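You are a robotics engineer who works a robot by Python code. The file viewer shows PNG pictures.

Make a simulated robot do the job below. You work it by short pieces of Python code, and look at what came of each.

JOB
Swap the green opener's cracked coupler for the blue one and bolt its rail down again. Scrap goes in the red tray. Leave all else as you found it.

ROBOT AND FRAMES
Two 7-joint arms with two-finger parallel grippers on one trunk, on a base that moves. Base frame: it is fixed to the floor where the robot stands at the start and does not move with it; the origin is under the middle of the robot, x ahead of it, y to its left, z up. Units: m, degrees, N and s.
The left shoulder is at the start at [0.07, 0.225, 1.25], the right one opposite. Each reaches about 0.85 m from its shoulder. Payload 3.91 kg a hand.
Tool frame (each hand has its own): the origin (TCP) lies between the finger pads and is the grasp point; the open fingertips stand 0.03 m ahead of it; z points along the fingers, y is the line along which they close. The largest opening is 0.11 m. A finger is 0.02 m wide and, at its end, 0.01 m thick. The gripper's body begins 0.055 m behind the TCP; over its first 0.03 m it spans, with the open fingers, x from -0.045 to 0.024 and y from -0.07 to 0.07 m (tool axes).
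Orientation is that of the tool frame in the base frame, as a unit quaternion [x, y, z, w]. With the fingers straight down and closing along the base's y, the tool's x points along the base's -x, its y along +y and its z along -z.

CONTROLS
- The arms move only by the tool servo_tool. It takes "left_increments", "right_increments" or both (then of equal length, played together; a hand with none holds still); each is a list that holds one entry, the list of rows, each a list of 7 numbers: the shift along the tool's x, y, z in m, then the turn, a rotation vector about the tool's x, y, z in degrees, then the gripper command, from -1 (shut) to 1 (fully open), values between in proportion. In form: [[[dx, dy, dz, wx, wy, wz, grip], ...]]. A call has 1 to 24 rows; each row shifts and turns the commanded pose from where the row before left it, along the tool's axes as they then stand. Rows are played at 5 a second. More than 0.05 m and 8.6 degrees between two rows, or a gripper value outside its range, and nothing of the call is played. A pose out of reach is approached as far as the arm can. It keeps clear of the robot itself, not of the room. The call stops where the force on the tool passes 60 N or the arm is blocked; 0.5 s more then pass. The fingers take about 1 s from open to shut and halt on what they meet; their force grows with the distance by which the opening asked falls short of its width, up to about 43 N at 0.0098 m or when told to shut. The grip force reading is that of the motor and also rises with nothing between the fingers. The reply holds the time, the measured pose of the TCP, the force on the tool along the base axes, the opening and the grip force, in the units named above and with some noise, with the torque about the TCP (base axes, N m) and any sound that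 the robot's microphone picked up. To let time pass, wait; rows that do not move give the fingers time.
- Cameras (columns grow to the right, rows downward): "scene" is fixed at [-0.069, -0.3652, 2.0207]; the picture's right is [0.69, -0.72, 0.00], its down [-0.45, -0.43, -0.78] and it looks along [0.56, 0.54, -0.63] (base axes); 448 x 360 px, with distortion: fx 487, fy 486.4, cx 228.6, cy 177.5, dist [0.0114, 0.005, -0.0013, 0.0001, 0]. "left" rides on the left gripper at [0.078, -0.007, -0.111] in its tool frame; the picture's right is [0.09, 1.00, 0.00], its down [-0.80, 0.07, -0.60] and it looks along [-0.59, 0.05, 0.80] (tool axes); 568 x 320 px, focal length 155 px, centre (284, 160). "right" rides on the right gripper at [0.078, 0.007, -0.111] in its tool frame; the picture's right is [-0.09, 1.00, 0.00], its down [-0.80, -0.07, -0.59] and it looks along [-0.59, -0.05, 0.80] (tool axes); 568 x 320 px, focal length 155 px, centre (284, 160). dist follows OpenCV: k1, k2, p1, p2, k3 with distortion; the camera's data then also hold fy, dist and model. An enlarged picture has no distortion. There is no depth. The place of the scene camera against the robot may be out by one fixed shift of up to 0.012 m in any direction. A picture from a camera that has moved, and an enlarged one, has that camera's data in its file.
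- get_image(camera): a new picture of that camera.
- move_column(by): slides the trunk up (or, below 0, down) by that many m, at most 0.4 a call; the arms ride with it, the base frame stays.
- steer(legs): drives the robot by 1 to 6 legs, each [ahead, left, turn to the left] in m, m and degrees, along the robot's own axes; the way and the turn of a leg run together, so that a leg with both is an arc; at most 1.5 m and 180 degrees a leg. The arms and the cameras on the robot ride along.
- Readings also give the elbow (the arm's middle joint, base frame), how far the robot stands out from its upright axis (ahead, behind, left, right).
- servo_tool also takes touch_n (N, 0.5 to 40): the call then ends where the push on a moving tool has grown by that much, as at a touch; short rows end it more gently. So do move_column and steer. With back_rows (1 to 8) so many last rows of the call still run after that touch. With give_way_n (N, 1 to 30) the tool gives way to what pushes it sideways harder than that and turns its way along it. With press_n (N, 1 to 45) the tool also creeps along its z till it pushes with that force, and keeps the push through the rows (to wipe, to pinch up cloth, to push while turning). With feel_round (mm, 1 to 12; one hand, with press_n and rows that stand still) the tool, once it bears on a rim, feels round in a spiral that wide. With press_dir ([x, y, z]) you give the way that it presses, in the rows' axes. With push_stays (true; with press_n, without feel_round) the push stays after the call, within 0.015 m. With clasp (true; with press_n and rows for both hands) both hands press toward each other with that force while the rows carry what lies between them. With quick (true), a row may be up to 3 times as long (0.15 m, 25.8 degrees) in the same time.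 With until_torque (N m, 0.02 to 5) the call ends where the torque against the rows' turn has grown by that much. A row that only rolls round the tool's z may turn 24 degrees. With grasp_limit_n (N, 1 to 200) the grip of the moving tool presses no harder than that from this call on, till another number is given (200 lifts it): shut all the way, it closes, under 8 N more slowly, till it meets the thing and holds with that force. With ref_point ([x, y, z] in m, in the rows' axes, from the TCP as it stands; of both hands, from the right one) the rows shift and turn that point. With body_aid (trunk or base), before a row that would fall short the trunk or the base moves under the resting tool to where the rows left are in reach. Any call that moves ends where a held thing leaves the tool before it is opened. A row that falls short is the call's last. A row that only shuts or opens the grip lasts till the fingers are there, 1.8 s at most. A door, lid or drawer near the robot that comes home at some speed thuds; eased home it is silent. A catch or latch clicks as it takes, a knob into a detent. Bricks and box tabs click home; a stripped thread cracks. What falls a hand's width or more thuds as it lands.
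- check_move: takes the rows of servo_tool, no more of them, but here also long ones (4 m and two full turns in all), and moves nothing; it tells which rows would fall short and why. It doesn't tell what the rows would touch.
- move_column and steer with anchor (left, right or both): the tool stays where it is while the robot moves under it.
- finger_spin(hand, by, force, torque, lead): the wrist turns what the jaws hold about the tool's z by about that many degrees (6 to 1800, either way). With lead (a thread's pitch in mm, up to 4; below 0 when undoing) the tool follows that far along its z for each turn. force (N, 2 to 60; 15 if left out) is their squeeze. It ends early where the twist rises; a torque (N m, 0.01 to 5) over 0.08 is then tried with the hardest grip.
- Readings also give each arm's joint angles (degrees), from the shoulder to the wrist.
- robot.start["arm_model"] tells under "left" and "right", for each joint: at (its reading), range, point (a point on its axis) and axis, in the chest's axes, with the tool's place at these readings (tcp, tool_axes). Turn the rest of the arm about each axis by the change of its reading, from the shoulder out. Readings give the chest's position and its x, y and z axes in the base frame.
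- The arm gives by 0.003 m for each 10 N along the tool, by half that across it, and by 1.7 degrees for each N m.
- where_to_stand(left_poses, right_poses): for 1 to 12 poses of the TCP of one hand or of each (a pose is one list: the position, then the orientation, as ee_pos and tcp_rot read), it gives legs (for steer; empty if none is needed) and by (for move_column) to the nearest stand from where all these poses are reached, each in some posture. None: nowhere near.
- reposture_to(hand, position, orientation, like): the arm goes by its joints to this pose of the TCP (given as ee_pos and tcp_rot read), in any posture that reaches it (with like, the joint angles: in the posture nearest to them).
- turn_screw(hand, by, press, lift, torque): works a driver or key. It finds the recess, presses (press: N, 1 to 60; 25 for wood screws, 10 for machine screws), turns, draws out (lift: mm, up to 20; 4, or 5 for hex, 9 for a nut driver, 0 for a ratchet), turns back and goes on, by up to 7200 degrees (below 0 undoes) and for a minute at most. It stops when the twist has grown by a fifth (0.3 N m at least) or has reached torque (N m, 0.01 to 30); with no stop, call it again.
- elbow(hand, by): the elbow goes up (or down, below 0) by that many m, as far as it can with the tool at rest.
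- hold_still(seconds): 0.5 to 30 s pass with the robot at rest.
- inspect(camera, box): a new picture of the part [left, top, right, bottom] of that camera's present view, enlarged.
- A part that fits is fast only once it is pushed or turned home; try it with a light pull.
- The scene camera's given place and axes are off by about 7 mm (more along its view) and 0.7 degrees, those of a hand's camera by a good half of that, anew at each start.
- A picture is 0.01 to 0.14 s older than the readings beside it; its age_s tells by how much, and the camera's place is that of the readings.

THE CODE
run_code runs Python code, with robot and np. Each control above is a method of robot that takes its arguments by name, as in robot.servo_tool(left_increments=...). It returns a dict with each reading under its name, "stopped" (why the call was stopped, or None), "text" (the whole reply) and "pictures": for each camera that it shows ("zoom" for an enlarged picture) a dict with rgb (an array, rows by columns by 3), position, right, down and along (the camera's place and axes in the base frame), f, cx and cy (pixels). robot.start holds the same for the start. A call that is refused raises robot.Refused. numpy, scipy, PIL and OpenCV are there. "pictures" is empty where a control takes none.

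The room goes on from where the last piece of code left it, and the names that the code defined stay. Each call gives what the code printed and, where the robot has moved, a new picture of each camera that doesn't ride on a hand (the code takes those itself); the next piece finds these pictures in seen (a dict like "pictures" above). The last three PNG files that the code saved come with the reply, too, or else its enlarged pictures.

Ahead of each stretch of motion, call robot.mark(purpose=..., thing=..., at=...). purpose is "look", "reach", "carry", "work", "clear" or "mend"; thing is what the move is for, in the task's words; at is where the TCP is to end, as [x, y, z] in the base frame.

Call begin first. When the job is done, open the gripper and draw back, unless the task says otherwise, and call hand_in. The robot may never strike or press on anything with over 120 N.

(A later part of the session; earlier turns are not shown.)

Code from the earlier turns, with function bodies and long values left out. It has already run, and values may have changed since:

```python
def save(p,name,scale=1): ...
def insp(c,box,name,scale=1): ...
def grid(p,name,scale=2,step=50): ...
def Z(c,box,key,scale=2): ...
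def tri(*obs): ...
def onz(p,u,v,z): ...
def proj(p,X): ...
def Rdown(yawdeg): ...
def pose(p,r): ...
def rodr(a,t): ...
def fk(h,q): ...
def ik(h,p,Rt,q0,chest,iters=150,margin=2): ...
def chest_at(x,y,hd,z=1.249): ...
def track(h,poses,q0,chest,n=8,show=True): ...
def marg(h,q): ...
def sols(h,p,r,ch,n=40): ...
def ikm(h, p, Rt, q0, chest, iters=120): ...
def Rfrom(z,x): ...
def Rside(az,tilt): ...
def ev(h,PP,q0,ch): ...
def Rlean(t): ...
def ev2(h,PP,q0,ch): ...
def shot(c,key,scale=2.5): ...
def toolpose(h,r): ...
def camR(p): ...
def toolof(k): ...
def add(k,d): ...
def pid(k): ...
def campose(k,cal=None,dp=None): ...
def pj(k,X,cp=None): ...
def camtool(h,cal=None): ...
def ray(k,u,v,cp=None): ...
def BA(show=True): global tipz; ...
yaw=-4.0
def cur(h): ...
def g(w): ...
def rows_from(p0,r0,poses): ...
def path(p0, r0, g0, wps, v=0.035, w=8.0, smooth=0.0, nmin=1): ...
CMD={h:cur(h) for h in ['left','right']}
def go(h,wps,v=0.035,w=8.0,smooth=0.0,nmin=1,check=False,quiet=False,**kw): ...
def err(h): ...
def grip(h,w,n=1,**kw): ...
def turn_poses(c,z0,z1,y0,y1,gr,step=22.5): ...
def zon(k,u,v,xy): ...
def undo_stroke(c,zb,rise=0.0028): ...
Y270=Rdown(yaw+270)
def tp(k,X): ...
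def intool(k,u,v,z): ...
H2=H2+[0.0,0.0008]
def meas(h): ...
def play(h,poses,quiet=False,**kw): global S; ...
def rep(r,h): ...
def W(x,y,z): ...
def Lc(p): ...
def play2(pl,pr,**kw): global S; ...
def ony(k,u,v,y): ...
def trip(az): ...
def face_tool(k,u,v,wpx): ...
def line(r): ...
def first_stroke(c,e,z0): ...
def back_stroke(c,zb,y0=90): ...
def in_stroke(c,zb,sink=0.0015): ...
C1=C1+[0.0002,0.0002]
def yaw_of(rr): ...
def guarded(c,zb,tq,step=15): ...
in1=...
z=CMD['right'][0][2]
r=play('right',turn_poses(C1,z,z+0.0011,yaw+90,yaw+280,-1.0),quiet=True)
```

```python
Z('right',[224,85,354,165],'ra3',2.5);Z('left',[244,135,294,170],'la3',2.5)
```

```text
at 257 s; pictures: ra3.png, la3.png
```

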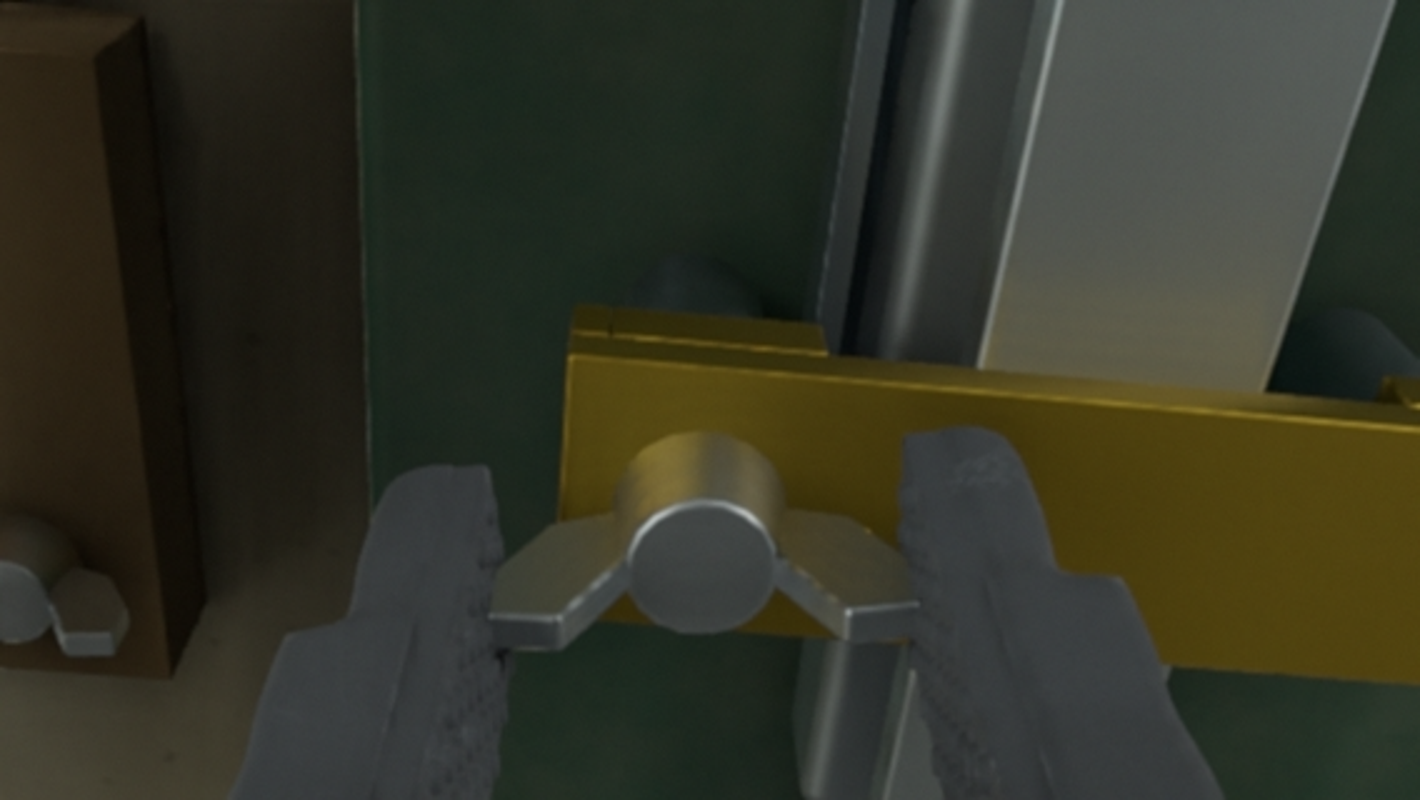

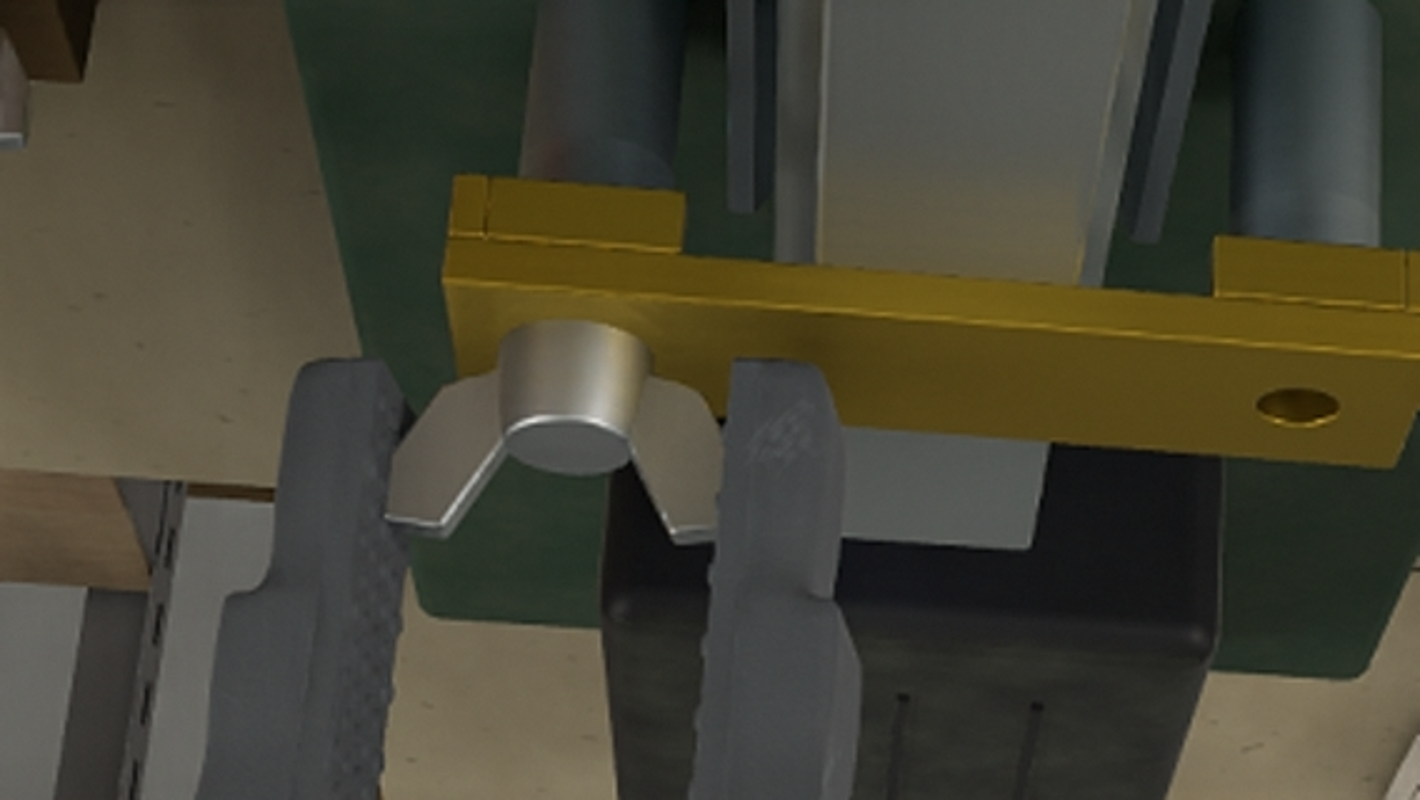

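```python
pc=CMD['right'][0].copy();rc=CMD['right'][1]
robot.mark(purpose='clear',thing='near wing screw',at=[float(x) for x in pc+[0,0,0.03]])
grip('right',0.052)
robot.mark(purpose='reach',thing='far wing screw in the block',at=[float(H2[0]),float(H2[1]),0.983])
go('right',[(pc+[0,0,0.032],rc,g(0.053),2),([0.63,0.225,1.085],Y270,g(0.053)),([H2[0],H2[1],1.04],Y270,g(0.053)),([H2[0],H2[1],1.006],Y270,g(0.053),1.8)],smooth=0.6)
```

```text
t 258.1 right pos [0.7068, 0.2613, 1.0606] cmd [0.7077 0.2618 1.0593] F [0.1, -0.9, -0.4] M [0.0, 0.03, -0.04] open 0.0527 gf 0.1 q [135.7, 1.0, -132.3, 98.3, -43.4, 39.4, -93.0]
    > right_mean force: [0.69, 0.42, 1.38]
t 260.3 right pos [0.5998, 0.2087, 1.0064] cmd [0.6013 0.21   1.006 ] F [0.5, 0.2, 0.5] M [-0.01, 0.0, -0.01] open 0.0527 gf 0.1 q [134.4, 14.0, -130.2, 124.6, -44.9, 21.3, -75.9]
at 260 s; pictures: scene
```

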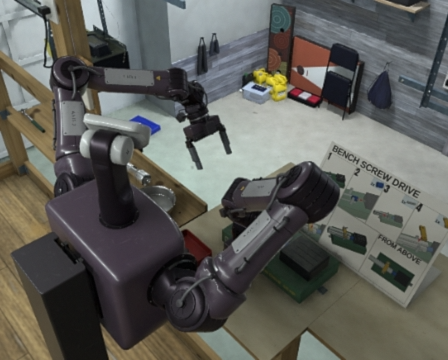

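```python
p,_=err('right')
Z('right',[224,85,354,165],'rb1',2.5)
print(tp('rb1',[0,0,p[2]-0.9636]))
```

```text
at [0.6007 0.2085 1.0069] minus cmd (mm) [-0.6 -1.6  0.9] rot [ 0.07 -0.22 -0.28]
[698.5 465.6]
at 260 s; pictures: rb1.png
```

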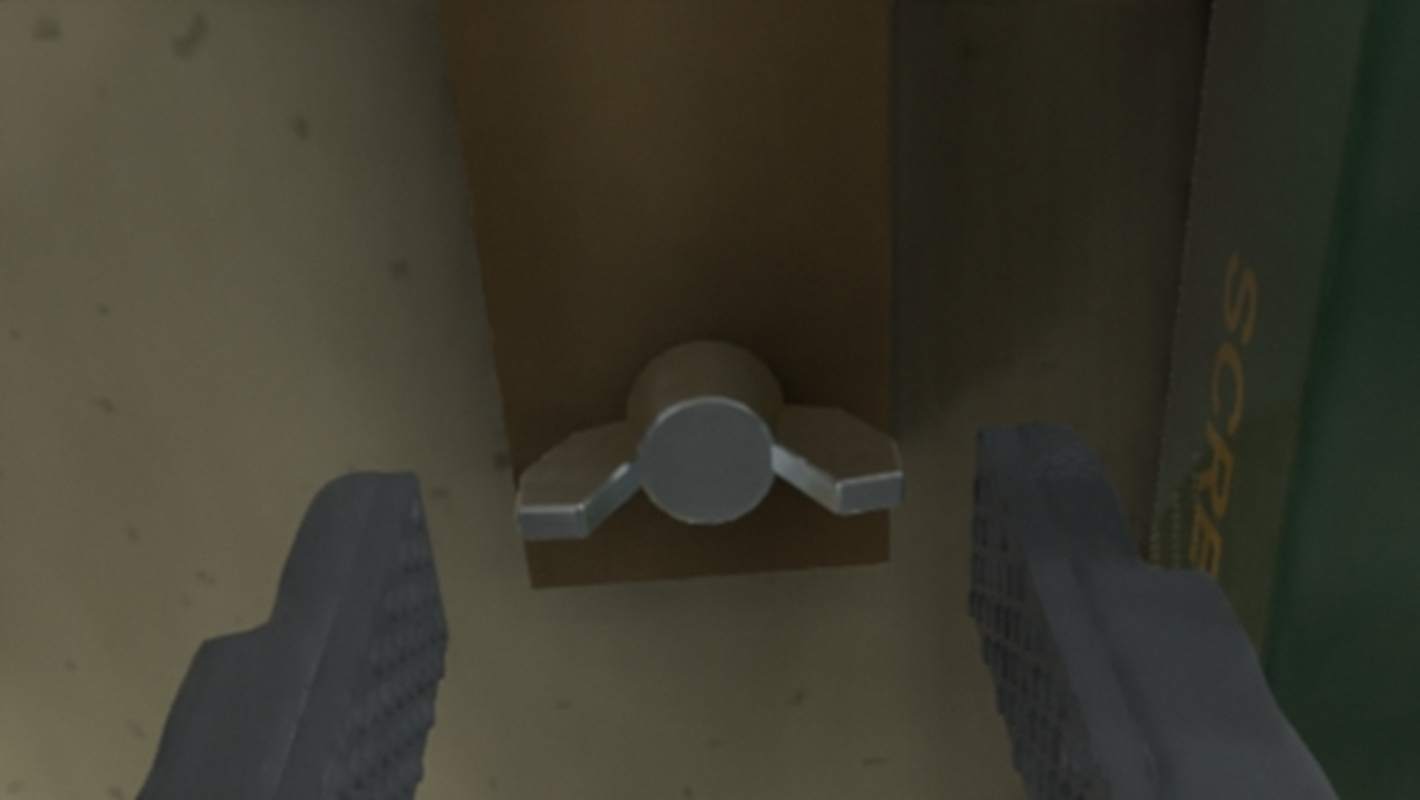

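```python
off=Y270.apply(intool('rb1',707,460,1.0066-0.9636));print(off)
q=CMD['right'][0]+off*0.8;q[2]=0.9822
go('right',[(q,Y270,g(0.049))],v=0.012)
r=grip('right',0,1)
if abs(r['right_opening']-0.0386)<0.002:
    robot.mark(purpose='carry',thing='far wing screw into the clamp',at=[0.7912,0.2555,1.064])
    go('right',[(q+[0,0,0.022],Y270,-1,2.5),([q[0],q[1],1.055],Y270,-1),([0.66,0.217,1.11],Y270,-1),([0.7915,0.2558,1.105],Y270,-1),([0.7915,0.2558,1.0795],Y270,-1,2)],v=0.03,smooth=0.7)
```

```text
[ 0.00100444  0.00064009 -0.043     ]
t 261.5 right pos [0.6005, 0.208, 0.9836] cmd [0.6021 0.2106 0.9822] F [-0.3, 0.0, 0.1] M [-0.01, -0.03, 0.01] open 0.0488 gf 0.1 q [131.2, 11.8, -132.5, 123.5, -42.9, 17.9, -75.9]
t 262.6 right pos [0.6007, 0.2095, 0.9847] cmd [0.6021 0.2106 0.9822] F [0.4, -0.3, 1.4] M [-0.04, -0.03, -0.02] open 0.0388 gf 42.8 q [131.1, 11.5, -132.4, 123.1, -43.1, 18.4, -75.9]
    > right_mean force: [-0.09, -0.33, 0.33]
t 266.0 right pos [0.7902, 0.2544, 1.082] cmd [0.7915 0.2558 1.0795] F [-0.4, -0.3, -1.2] M [-0.04, -0.03, -0.02] open 0.0388 gf 42.9 q [127.5, -3.6, -133.7, 75.1, -53.7, 47.0, -100.0]
at 266 s; pictures: scene
```

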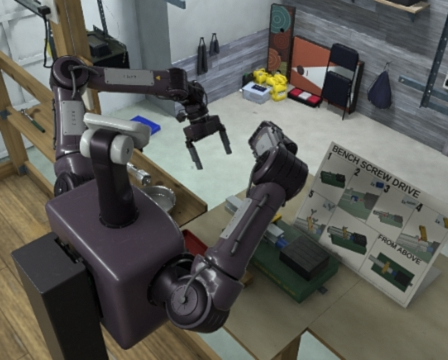

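```python
p,_=err('right')
Z('right',[264,118,314,152],'rc2',2.5);Z('left',[264,135,314,170],'lc1',2.5)
print(tp('rc2',[0,0,p[2]-1.0272]),tp('rc2',[0,0,0.0195]))
```

```text
at [0.7925 0.2538 1.0806] minus cmd (mm) [ 1.  -2.   1.1] rot [ 0.03 -0.09 -0.27]
[680.6 223.3] [689.3 583.6]
at 266 s; pictures: rc2.png, lc1.png
```

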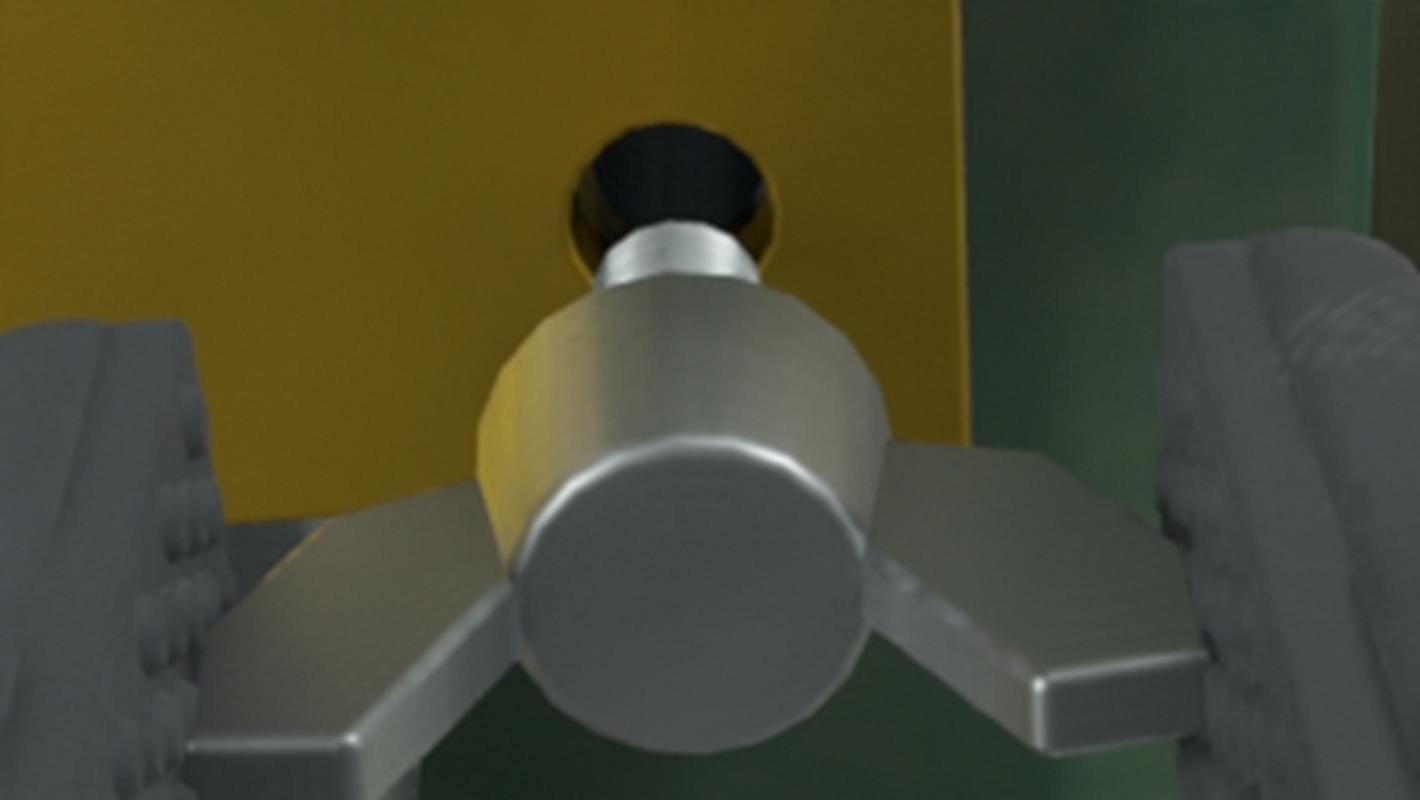

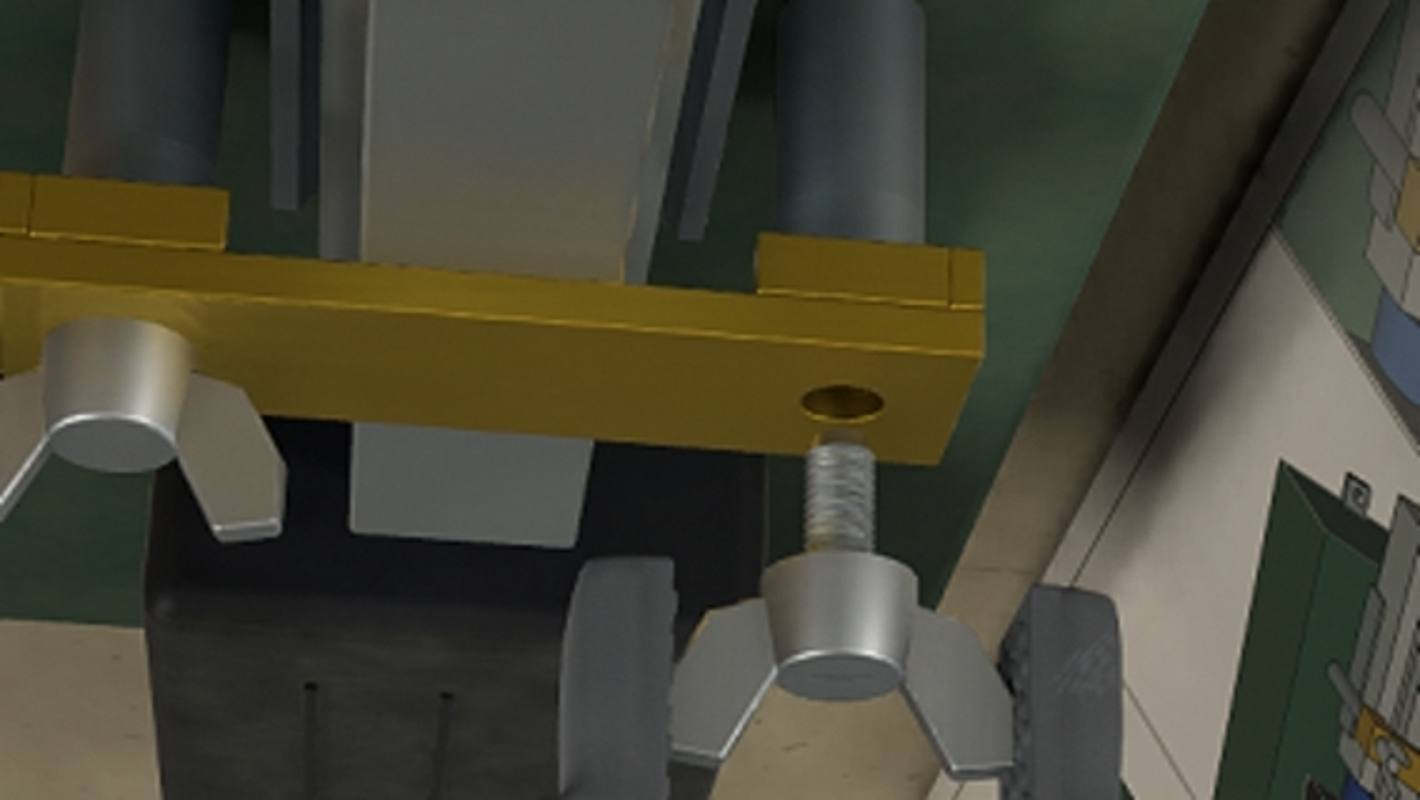

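```python
q=CMD['right'][0]+[-0.0001,0.0002,0]
r=go('right',[([q[0],q[1],1.0595],Y270,-1)],v=0.0025,touch_n=7)
err('right')
Z('right',[224,85,354,165],'rc3',2.5);Z('left',[264,135,314,170],'lc3',2.5)
```

```text
t 268.1 right pos [0.7911, 0.2551, 1.065] cmd [0.7914 0.256  1.0595] F [0.3, 1.2, 4.2] M [0.03, 0.03, 0.02] open 0.0388 gf 43.4 q [124.5, -2.6, -131.4, 74.8, -56.3, 43.5, -101.7]
   at [0.7914 0.2541 1.0639] minus cmd (mm) [ 0.  -1.9  4.4] rot [-0.   -0.28 -0.29]
at 268 s; pictures: scene, rc3.png, lc3.png
```

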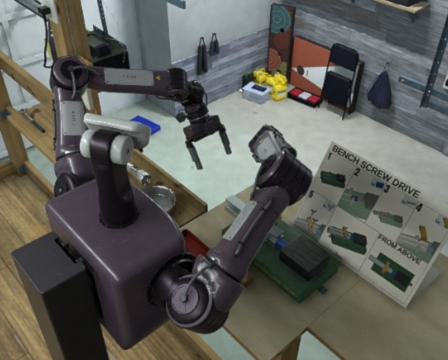

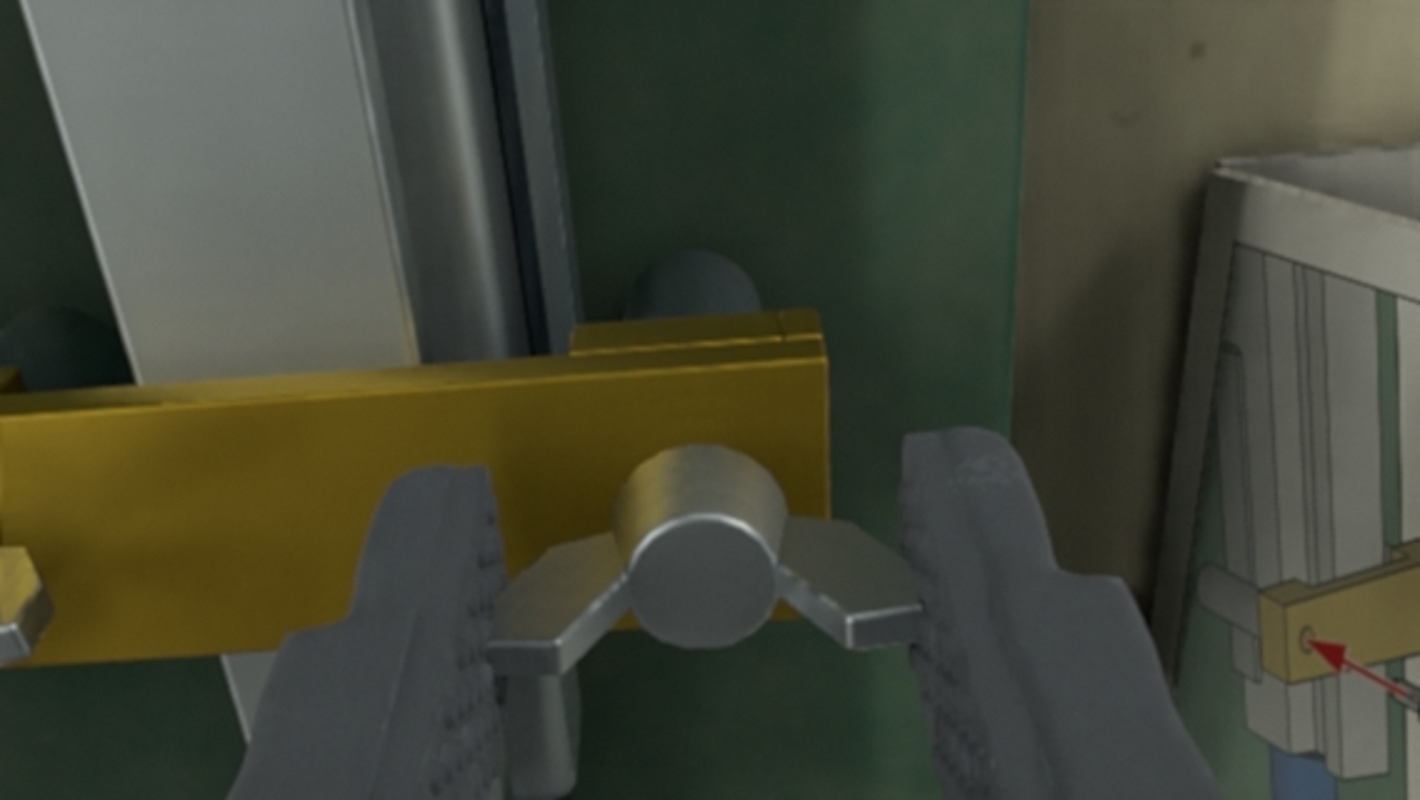

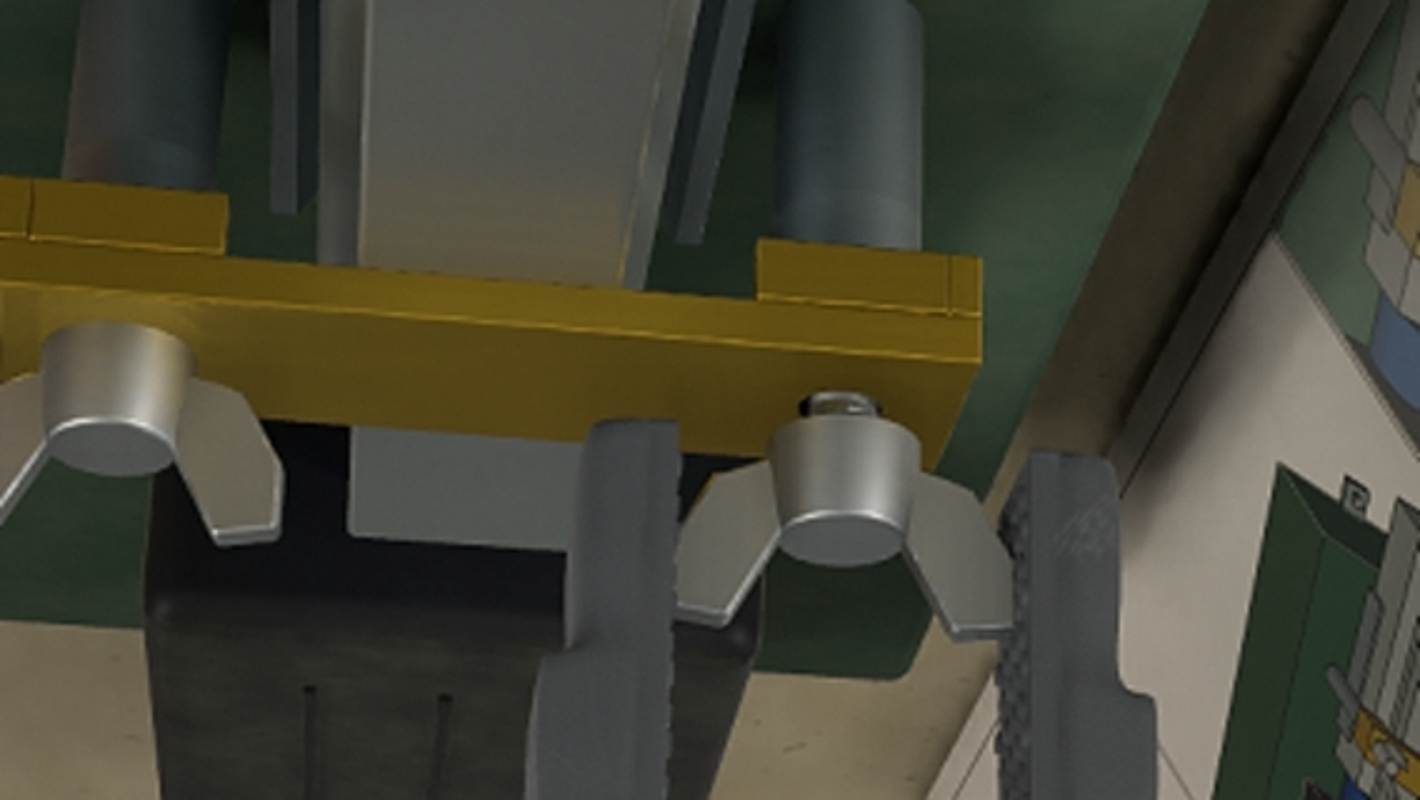

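```python
robot.mark(purpose='work',thing='far wing screw (screw it in tight)',at=[0.7912,0.2552,1.0585])
C2=np.array([0.7914,0.2558])
r=first_stroke(C2,-0.0003,1.061);in2=180
for i in range(6):
    if r['stopped'] or abs(r['right_moment'][2])>0.15 or abs(r['right_opening']-0.0386)>0.002: break
    r=in_stroke(C2,1.062-0.00125*in2/360,0.002 if i==0 else 0.0011);in2+=180
Z('left',[264,135,314,170],'ld1',2.5)
if in2==1260 and r['right_moment'][2]<0.15:
    r=guarded(C2,1.062-0.00125*in2/360,0.2,12)
print(in2,yaw_of(cur('right')[1]))
Z('right',[224,85,354,165],'rd2',2.5);Z('left',[264,135,314,170],'ld2',2.5)
```

```text
t 270.7 cmd [0.7914 0.2555 1.059 ] [0.7913, 0.2542, 1.0645] [1.1, 2.3, 5.5] [0.03, 0.03, 0.03] 0.0388 None []
t 276.3 cmd [0.7914 0.2558 1.0594] [0.7901, 0.2568, 1.063] [-0.2, 4.3, 3.8] [-0.01, 0.03, 0.03] 0.0388 None []
t 282.3 cmd [0.7914 0.2558 1.0596] [0.7906, 0.2556, 1.062] [1.5, 5.2, 0.2] [0.1, -0.01, 0.02] 0.0388 None []
t 288.4 cmd [0.7914 0.2558 1.059 ] [0.7907, 0.2553, 1.0617] [0.1, 2.9, 0.3] [0.02, 0.03, 0.01] 0.0388 None []
t 293.7 cmd [0.7914 0.2558 1.0584] [0.7912, 0.2571, 1.0617] [2.1, 4.2, -0.3] [0.06, 0.14, 0.04] 0.0388 None []
t 299.6 cmd [0.7914 0.2558 1.0578] [0.7904, 0.2565, 1.0618] [1.4, 4.5, -0.5] [0.14, 0.12, 0.0] 0.0388 None []
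t 305.9 cmd [0.7914 0.2558 1.0572] [0.7909, 0.2547, 1.0636] [2.9, 2.5, 2.3] [0.07, 0.04, 0.04] 0.0388 None []
t 314.0 cmd [0.7914 0.2558 1.0566] [0.7908, 0.2562, 1.0609] [0.7, 4.9, 0.6] [-0.03, 0.02, 0.12] 0.0388 None []
1260 89.83230505661761
at 314 s; pictures: scene, ld1.png, rd2.png, ld2.png
```

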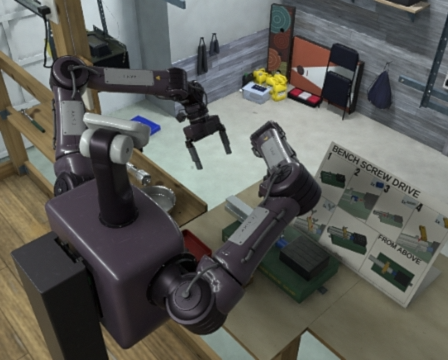

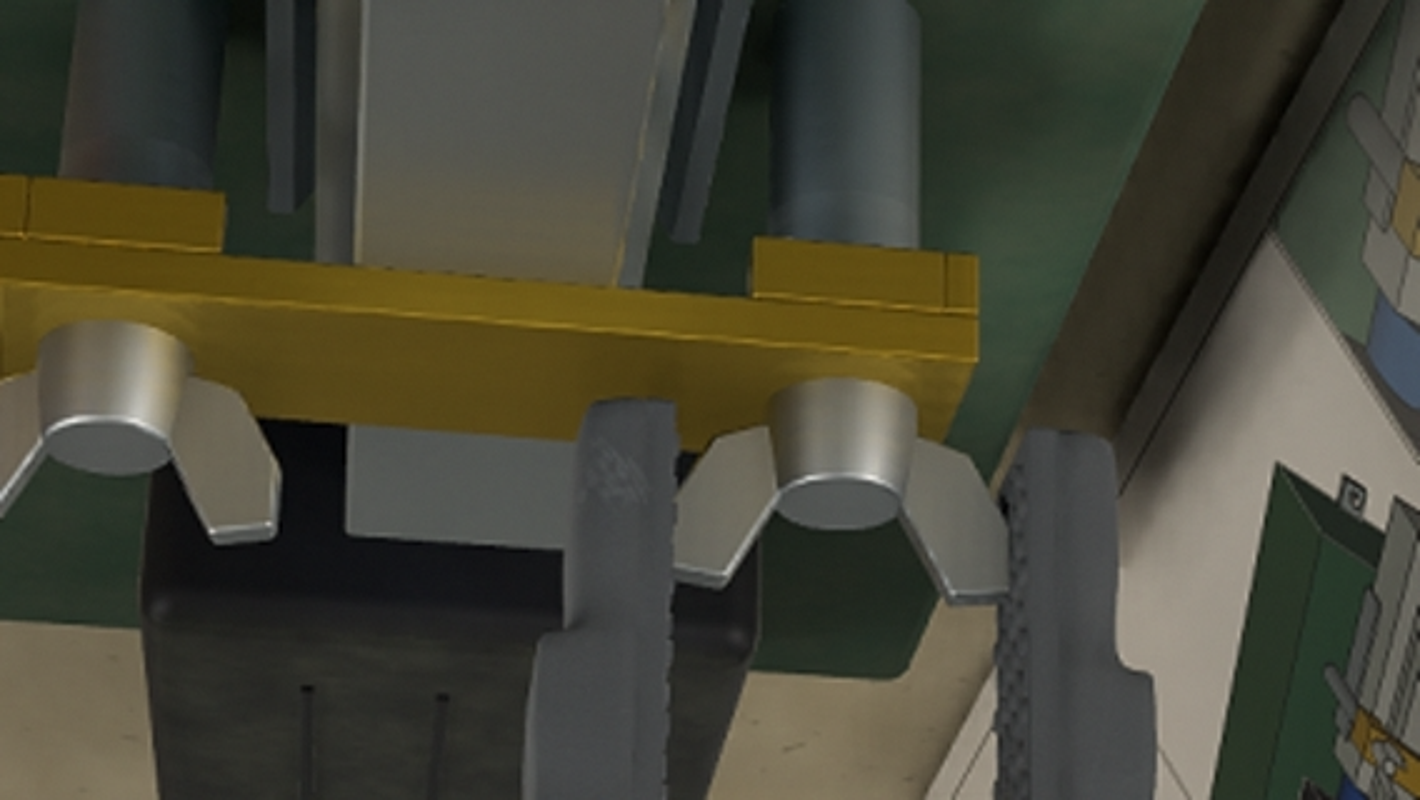

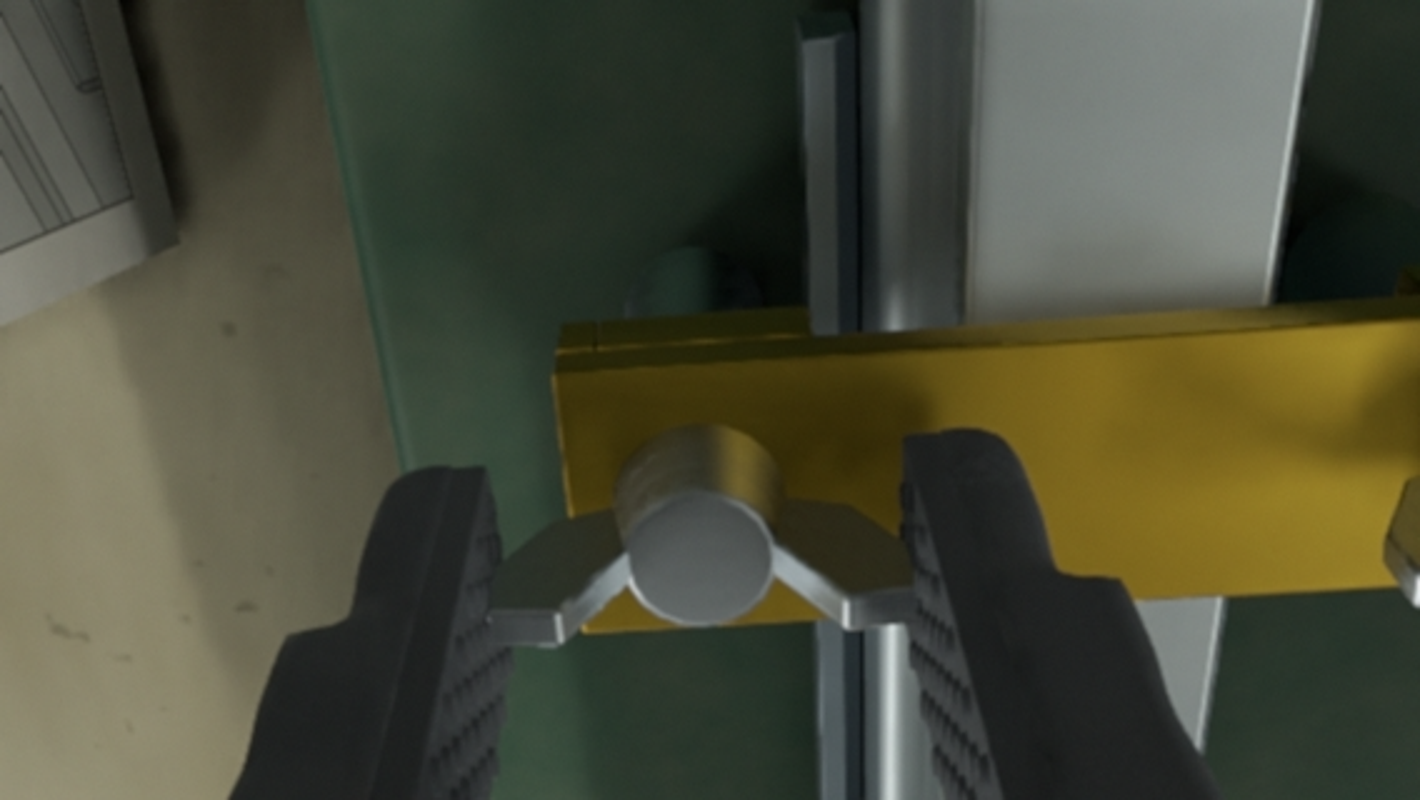

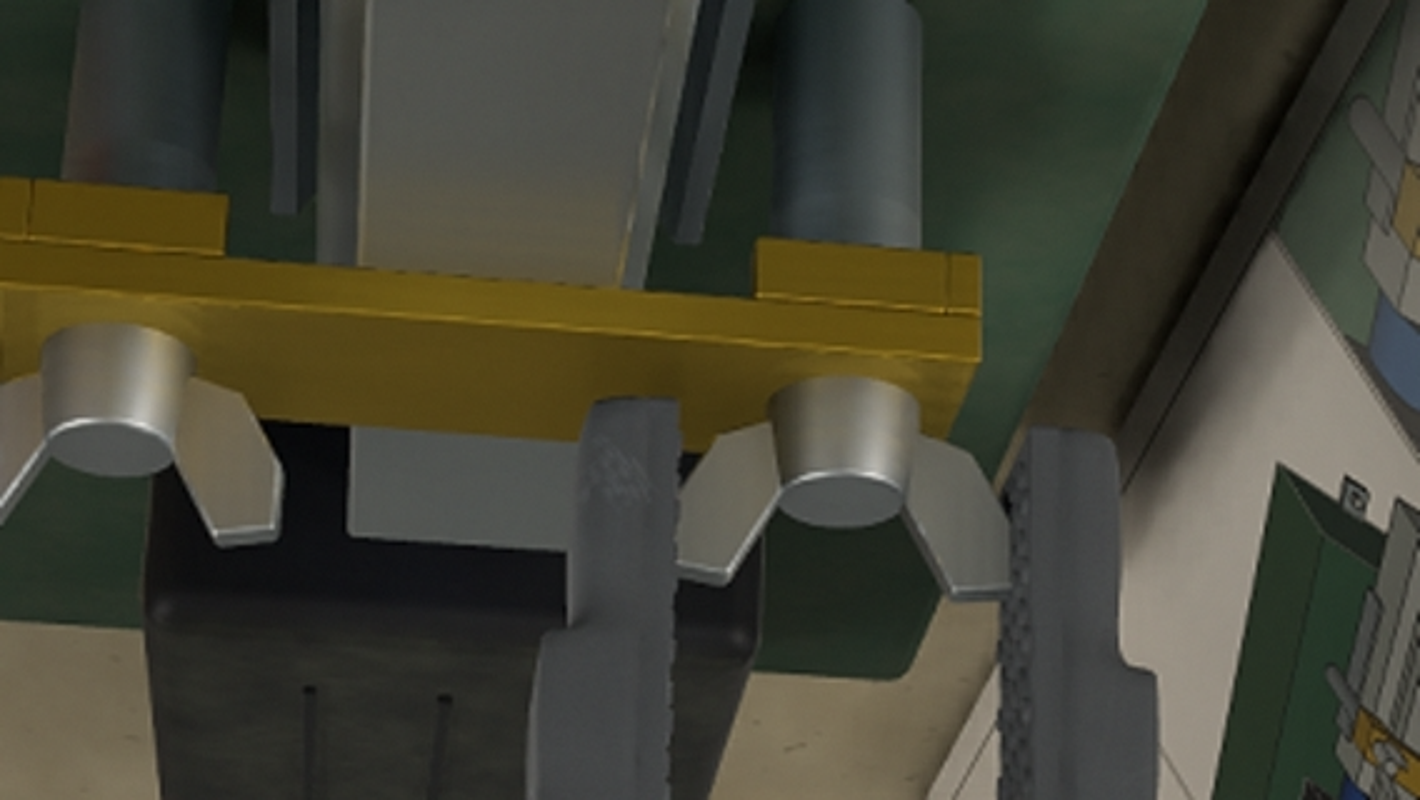

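```python
z=CMD['right'][0][2];C2=C2+[0,0.0004]
r=play('right',turn_poses(C2,z,z-0.0001,yaw+90,yaw+10,-1.0,5),quiet=True,until_torque=0.35);line(r)
print(yaw_of(cur('right')[1]));print(r['text'])
Z('right',[224,85,354,165],'rd3',2.5);Z('left',[264,135,314,170],'ld3',2.5)
```

```text
t 317.6 cmd [0.7914 0.2562 1.0565] [0.792, 0.2559, 1.0619] [3.2, 1.2, 1.0] [0.07, 0.07, 0.21] 0.0388 None []
10.239472415331349
time: 317.6
left_ee_pos: [0.7647, 0.4931, 1.1486]
left_tcp_rot: [0.705, 0.659, -0.191, 0.179]
left_ft_force: [0.5, -0.3, -0.2]
left_moment: [0.0, 0.01, -0.01]
left_opening: 0.1076
left_grip_force: 0.1
left_joint angles: [-29.2, 134.2, 25.9, 99.5, -38.6, 55.4, 60.6]
left_elbow: [0.4582, 0.7097, 1.4332]
right_ee_pos: [0.792, 0.2559, 1.0619]
right_tcp_rot: [-0.055, 0.998, 0.001, 0.003]
right_ft_force: [3.2, 1.2, 1.0]
right_moment: [0.07, 0.07, 0.21]
right_opening: 0.0388
right_grip_force: 43.0
right_joint angles: [115.2, 1.2, -117.1, 69.3, -73.8, 32.4, 146.8]
right_elbow: [0.5703, 0.0541, 1.3726]
right joints allow a turn about the tool's z of: [30.0, -340.0]
trunk travel left (down, up): [-0.747, 0.193]
robot x, y, heading: [0.2418, 0.2912, -3.5]
stands out: [0.602, 0.265, 0.517, 0.288]
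chest position: [0.2461, 0.2924, 1.2518]
chest axes: [[0.9977, -0.068, -0.0051], [0.068, 0.9977, -0.0019], [0.0052, 0.0015, 1.0]]
at 318 s; pictures: scene, rd3.png, ld3.png
```

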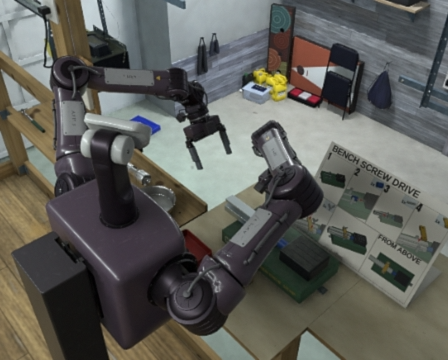

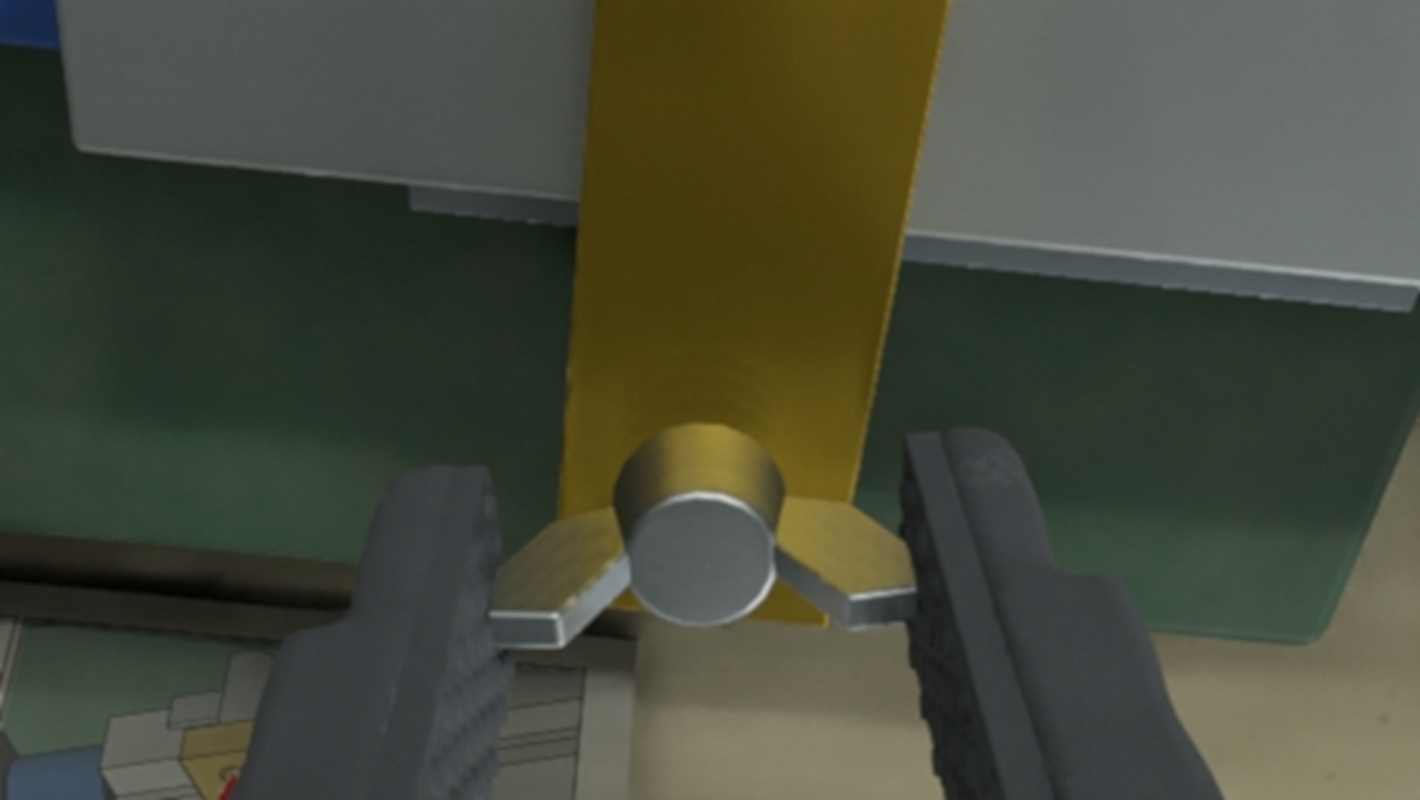

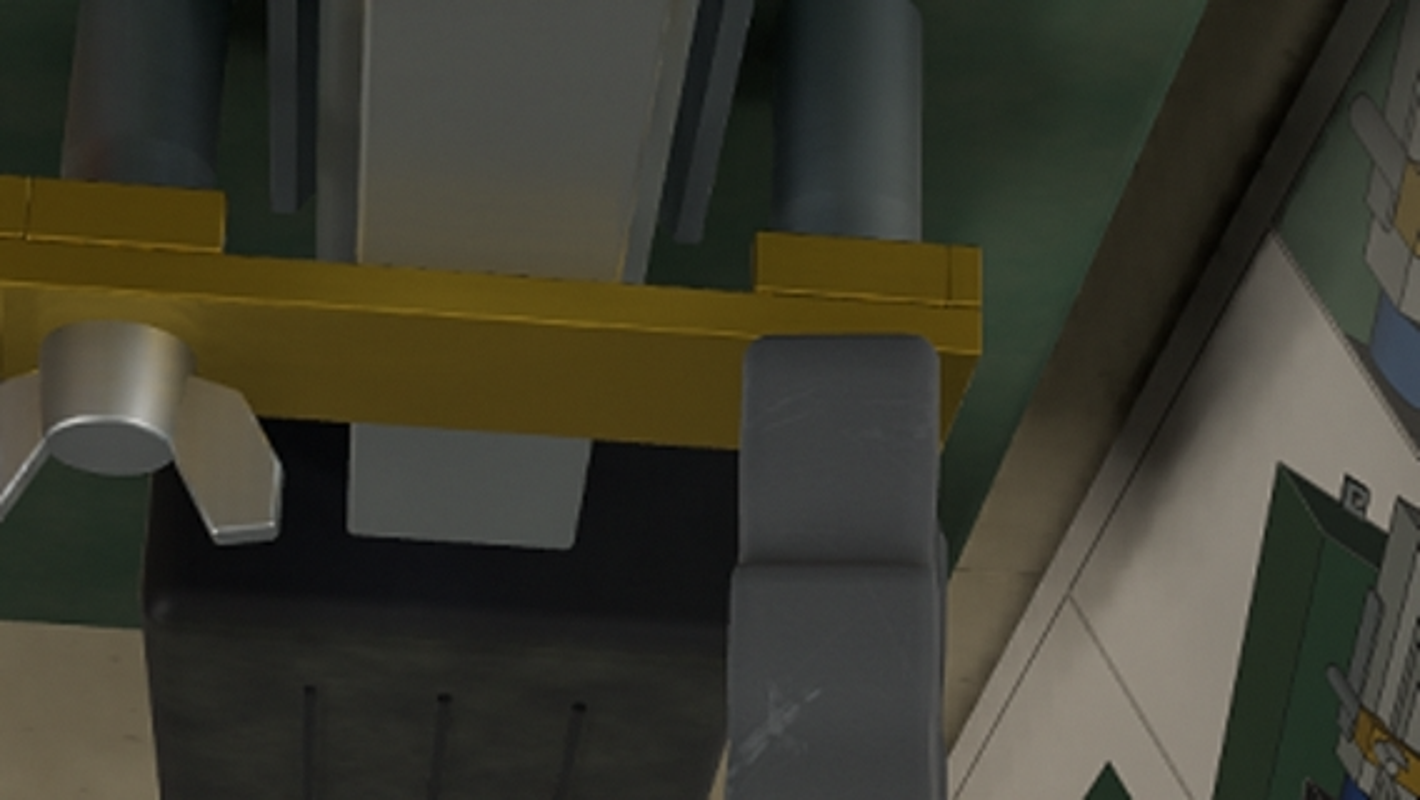

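```python
z=CMD['right'][0][2]
ps=[(CMD['right'][0],CMD['right'][1],g(0.049))]+turn_poses(C2,z,z,yaw+10,yaw+190,g(0.049));ps+=[(ps[-1][0],ps[-1][1],-1.0)]
r=play('right',ps,quiet=True);line(r)
if not r['stopped']:
    r=play('right',turn_poses(C2,z,z-0.0003,yaw+190,yaw+100,-1.0,6),quiet=True,until_torque=0.38);line(r)
print(yaw_of(cur('right')[1]))
Z('right',[164,10,404,190],'rd4',2.5);Z('left',[244,135,314,175],'ld4',2.5)
```

```text
t 321.2 cmd [0.7914 0.2562 1.0565] [0.7905, 0.2555, 1.062] [-0.1, -1.0, 3.1] [0.19, 0.06, -0.02] 0.0388 None []
t 323.3 right pos [0.7906, 0.2558, 1.0619] cmd [0.7914 0.2562 1.0565] F [0.5, 2.8, -1.7] M [-0.06, -0.02, -0.27] open 0.0388 gf 43.1 q [121.1, -1.4, -126.9, 72.6, -62.9, 40.5, -4.7]
    > stopped in row 5 (right hand): the torque grew by the amount asked; the commanded pose is now the measured one
t 323.3 cmd [0.7914 0.2562 1.0565] [0.7906, 0.2558, 1.0619] [0.5, 2.8, -1.7] [-0.06, -0.02, -0.27] 0.0388 stopped in row 5 (right hand): the torque grew by the amount asked; the commanded pose is now the measured one []
168.3851339859586
at 323 s; pictures: scene, rd4.png, ld4.png
```

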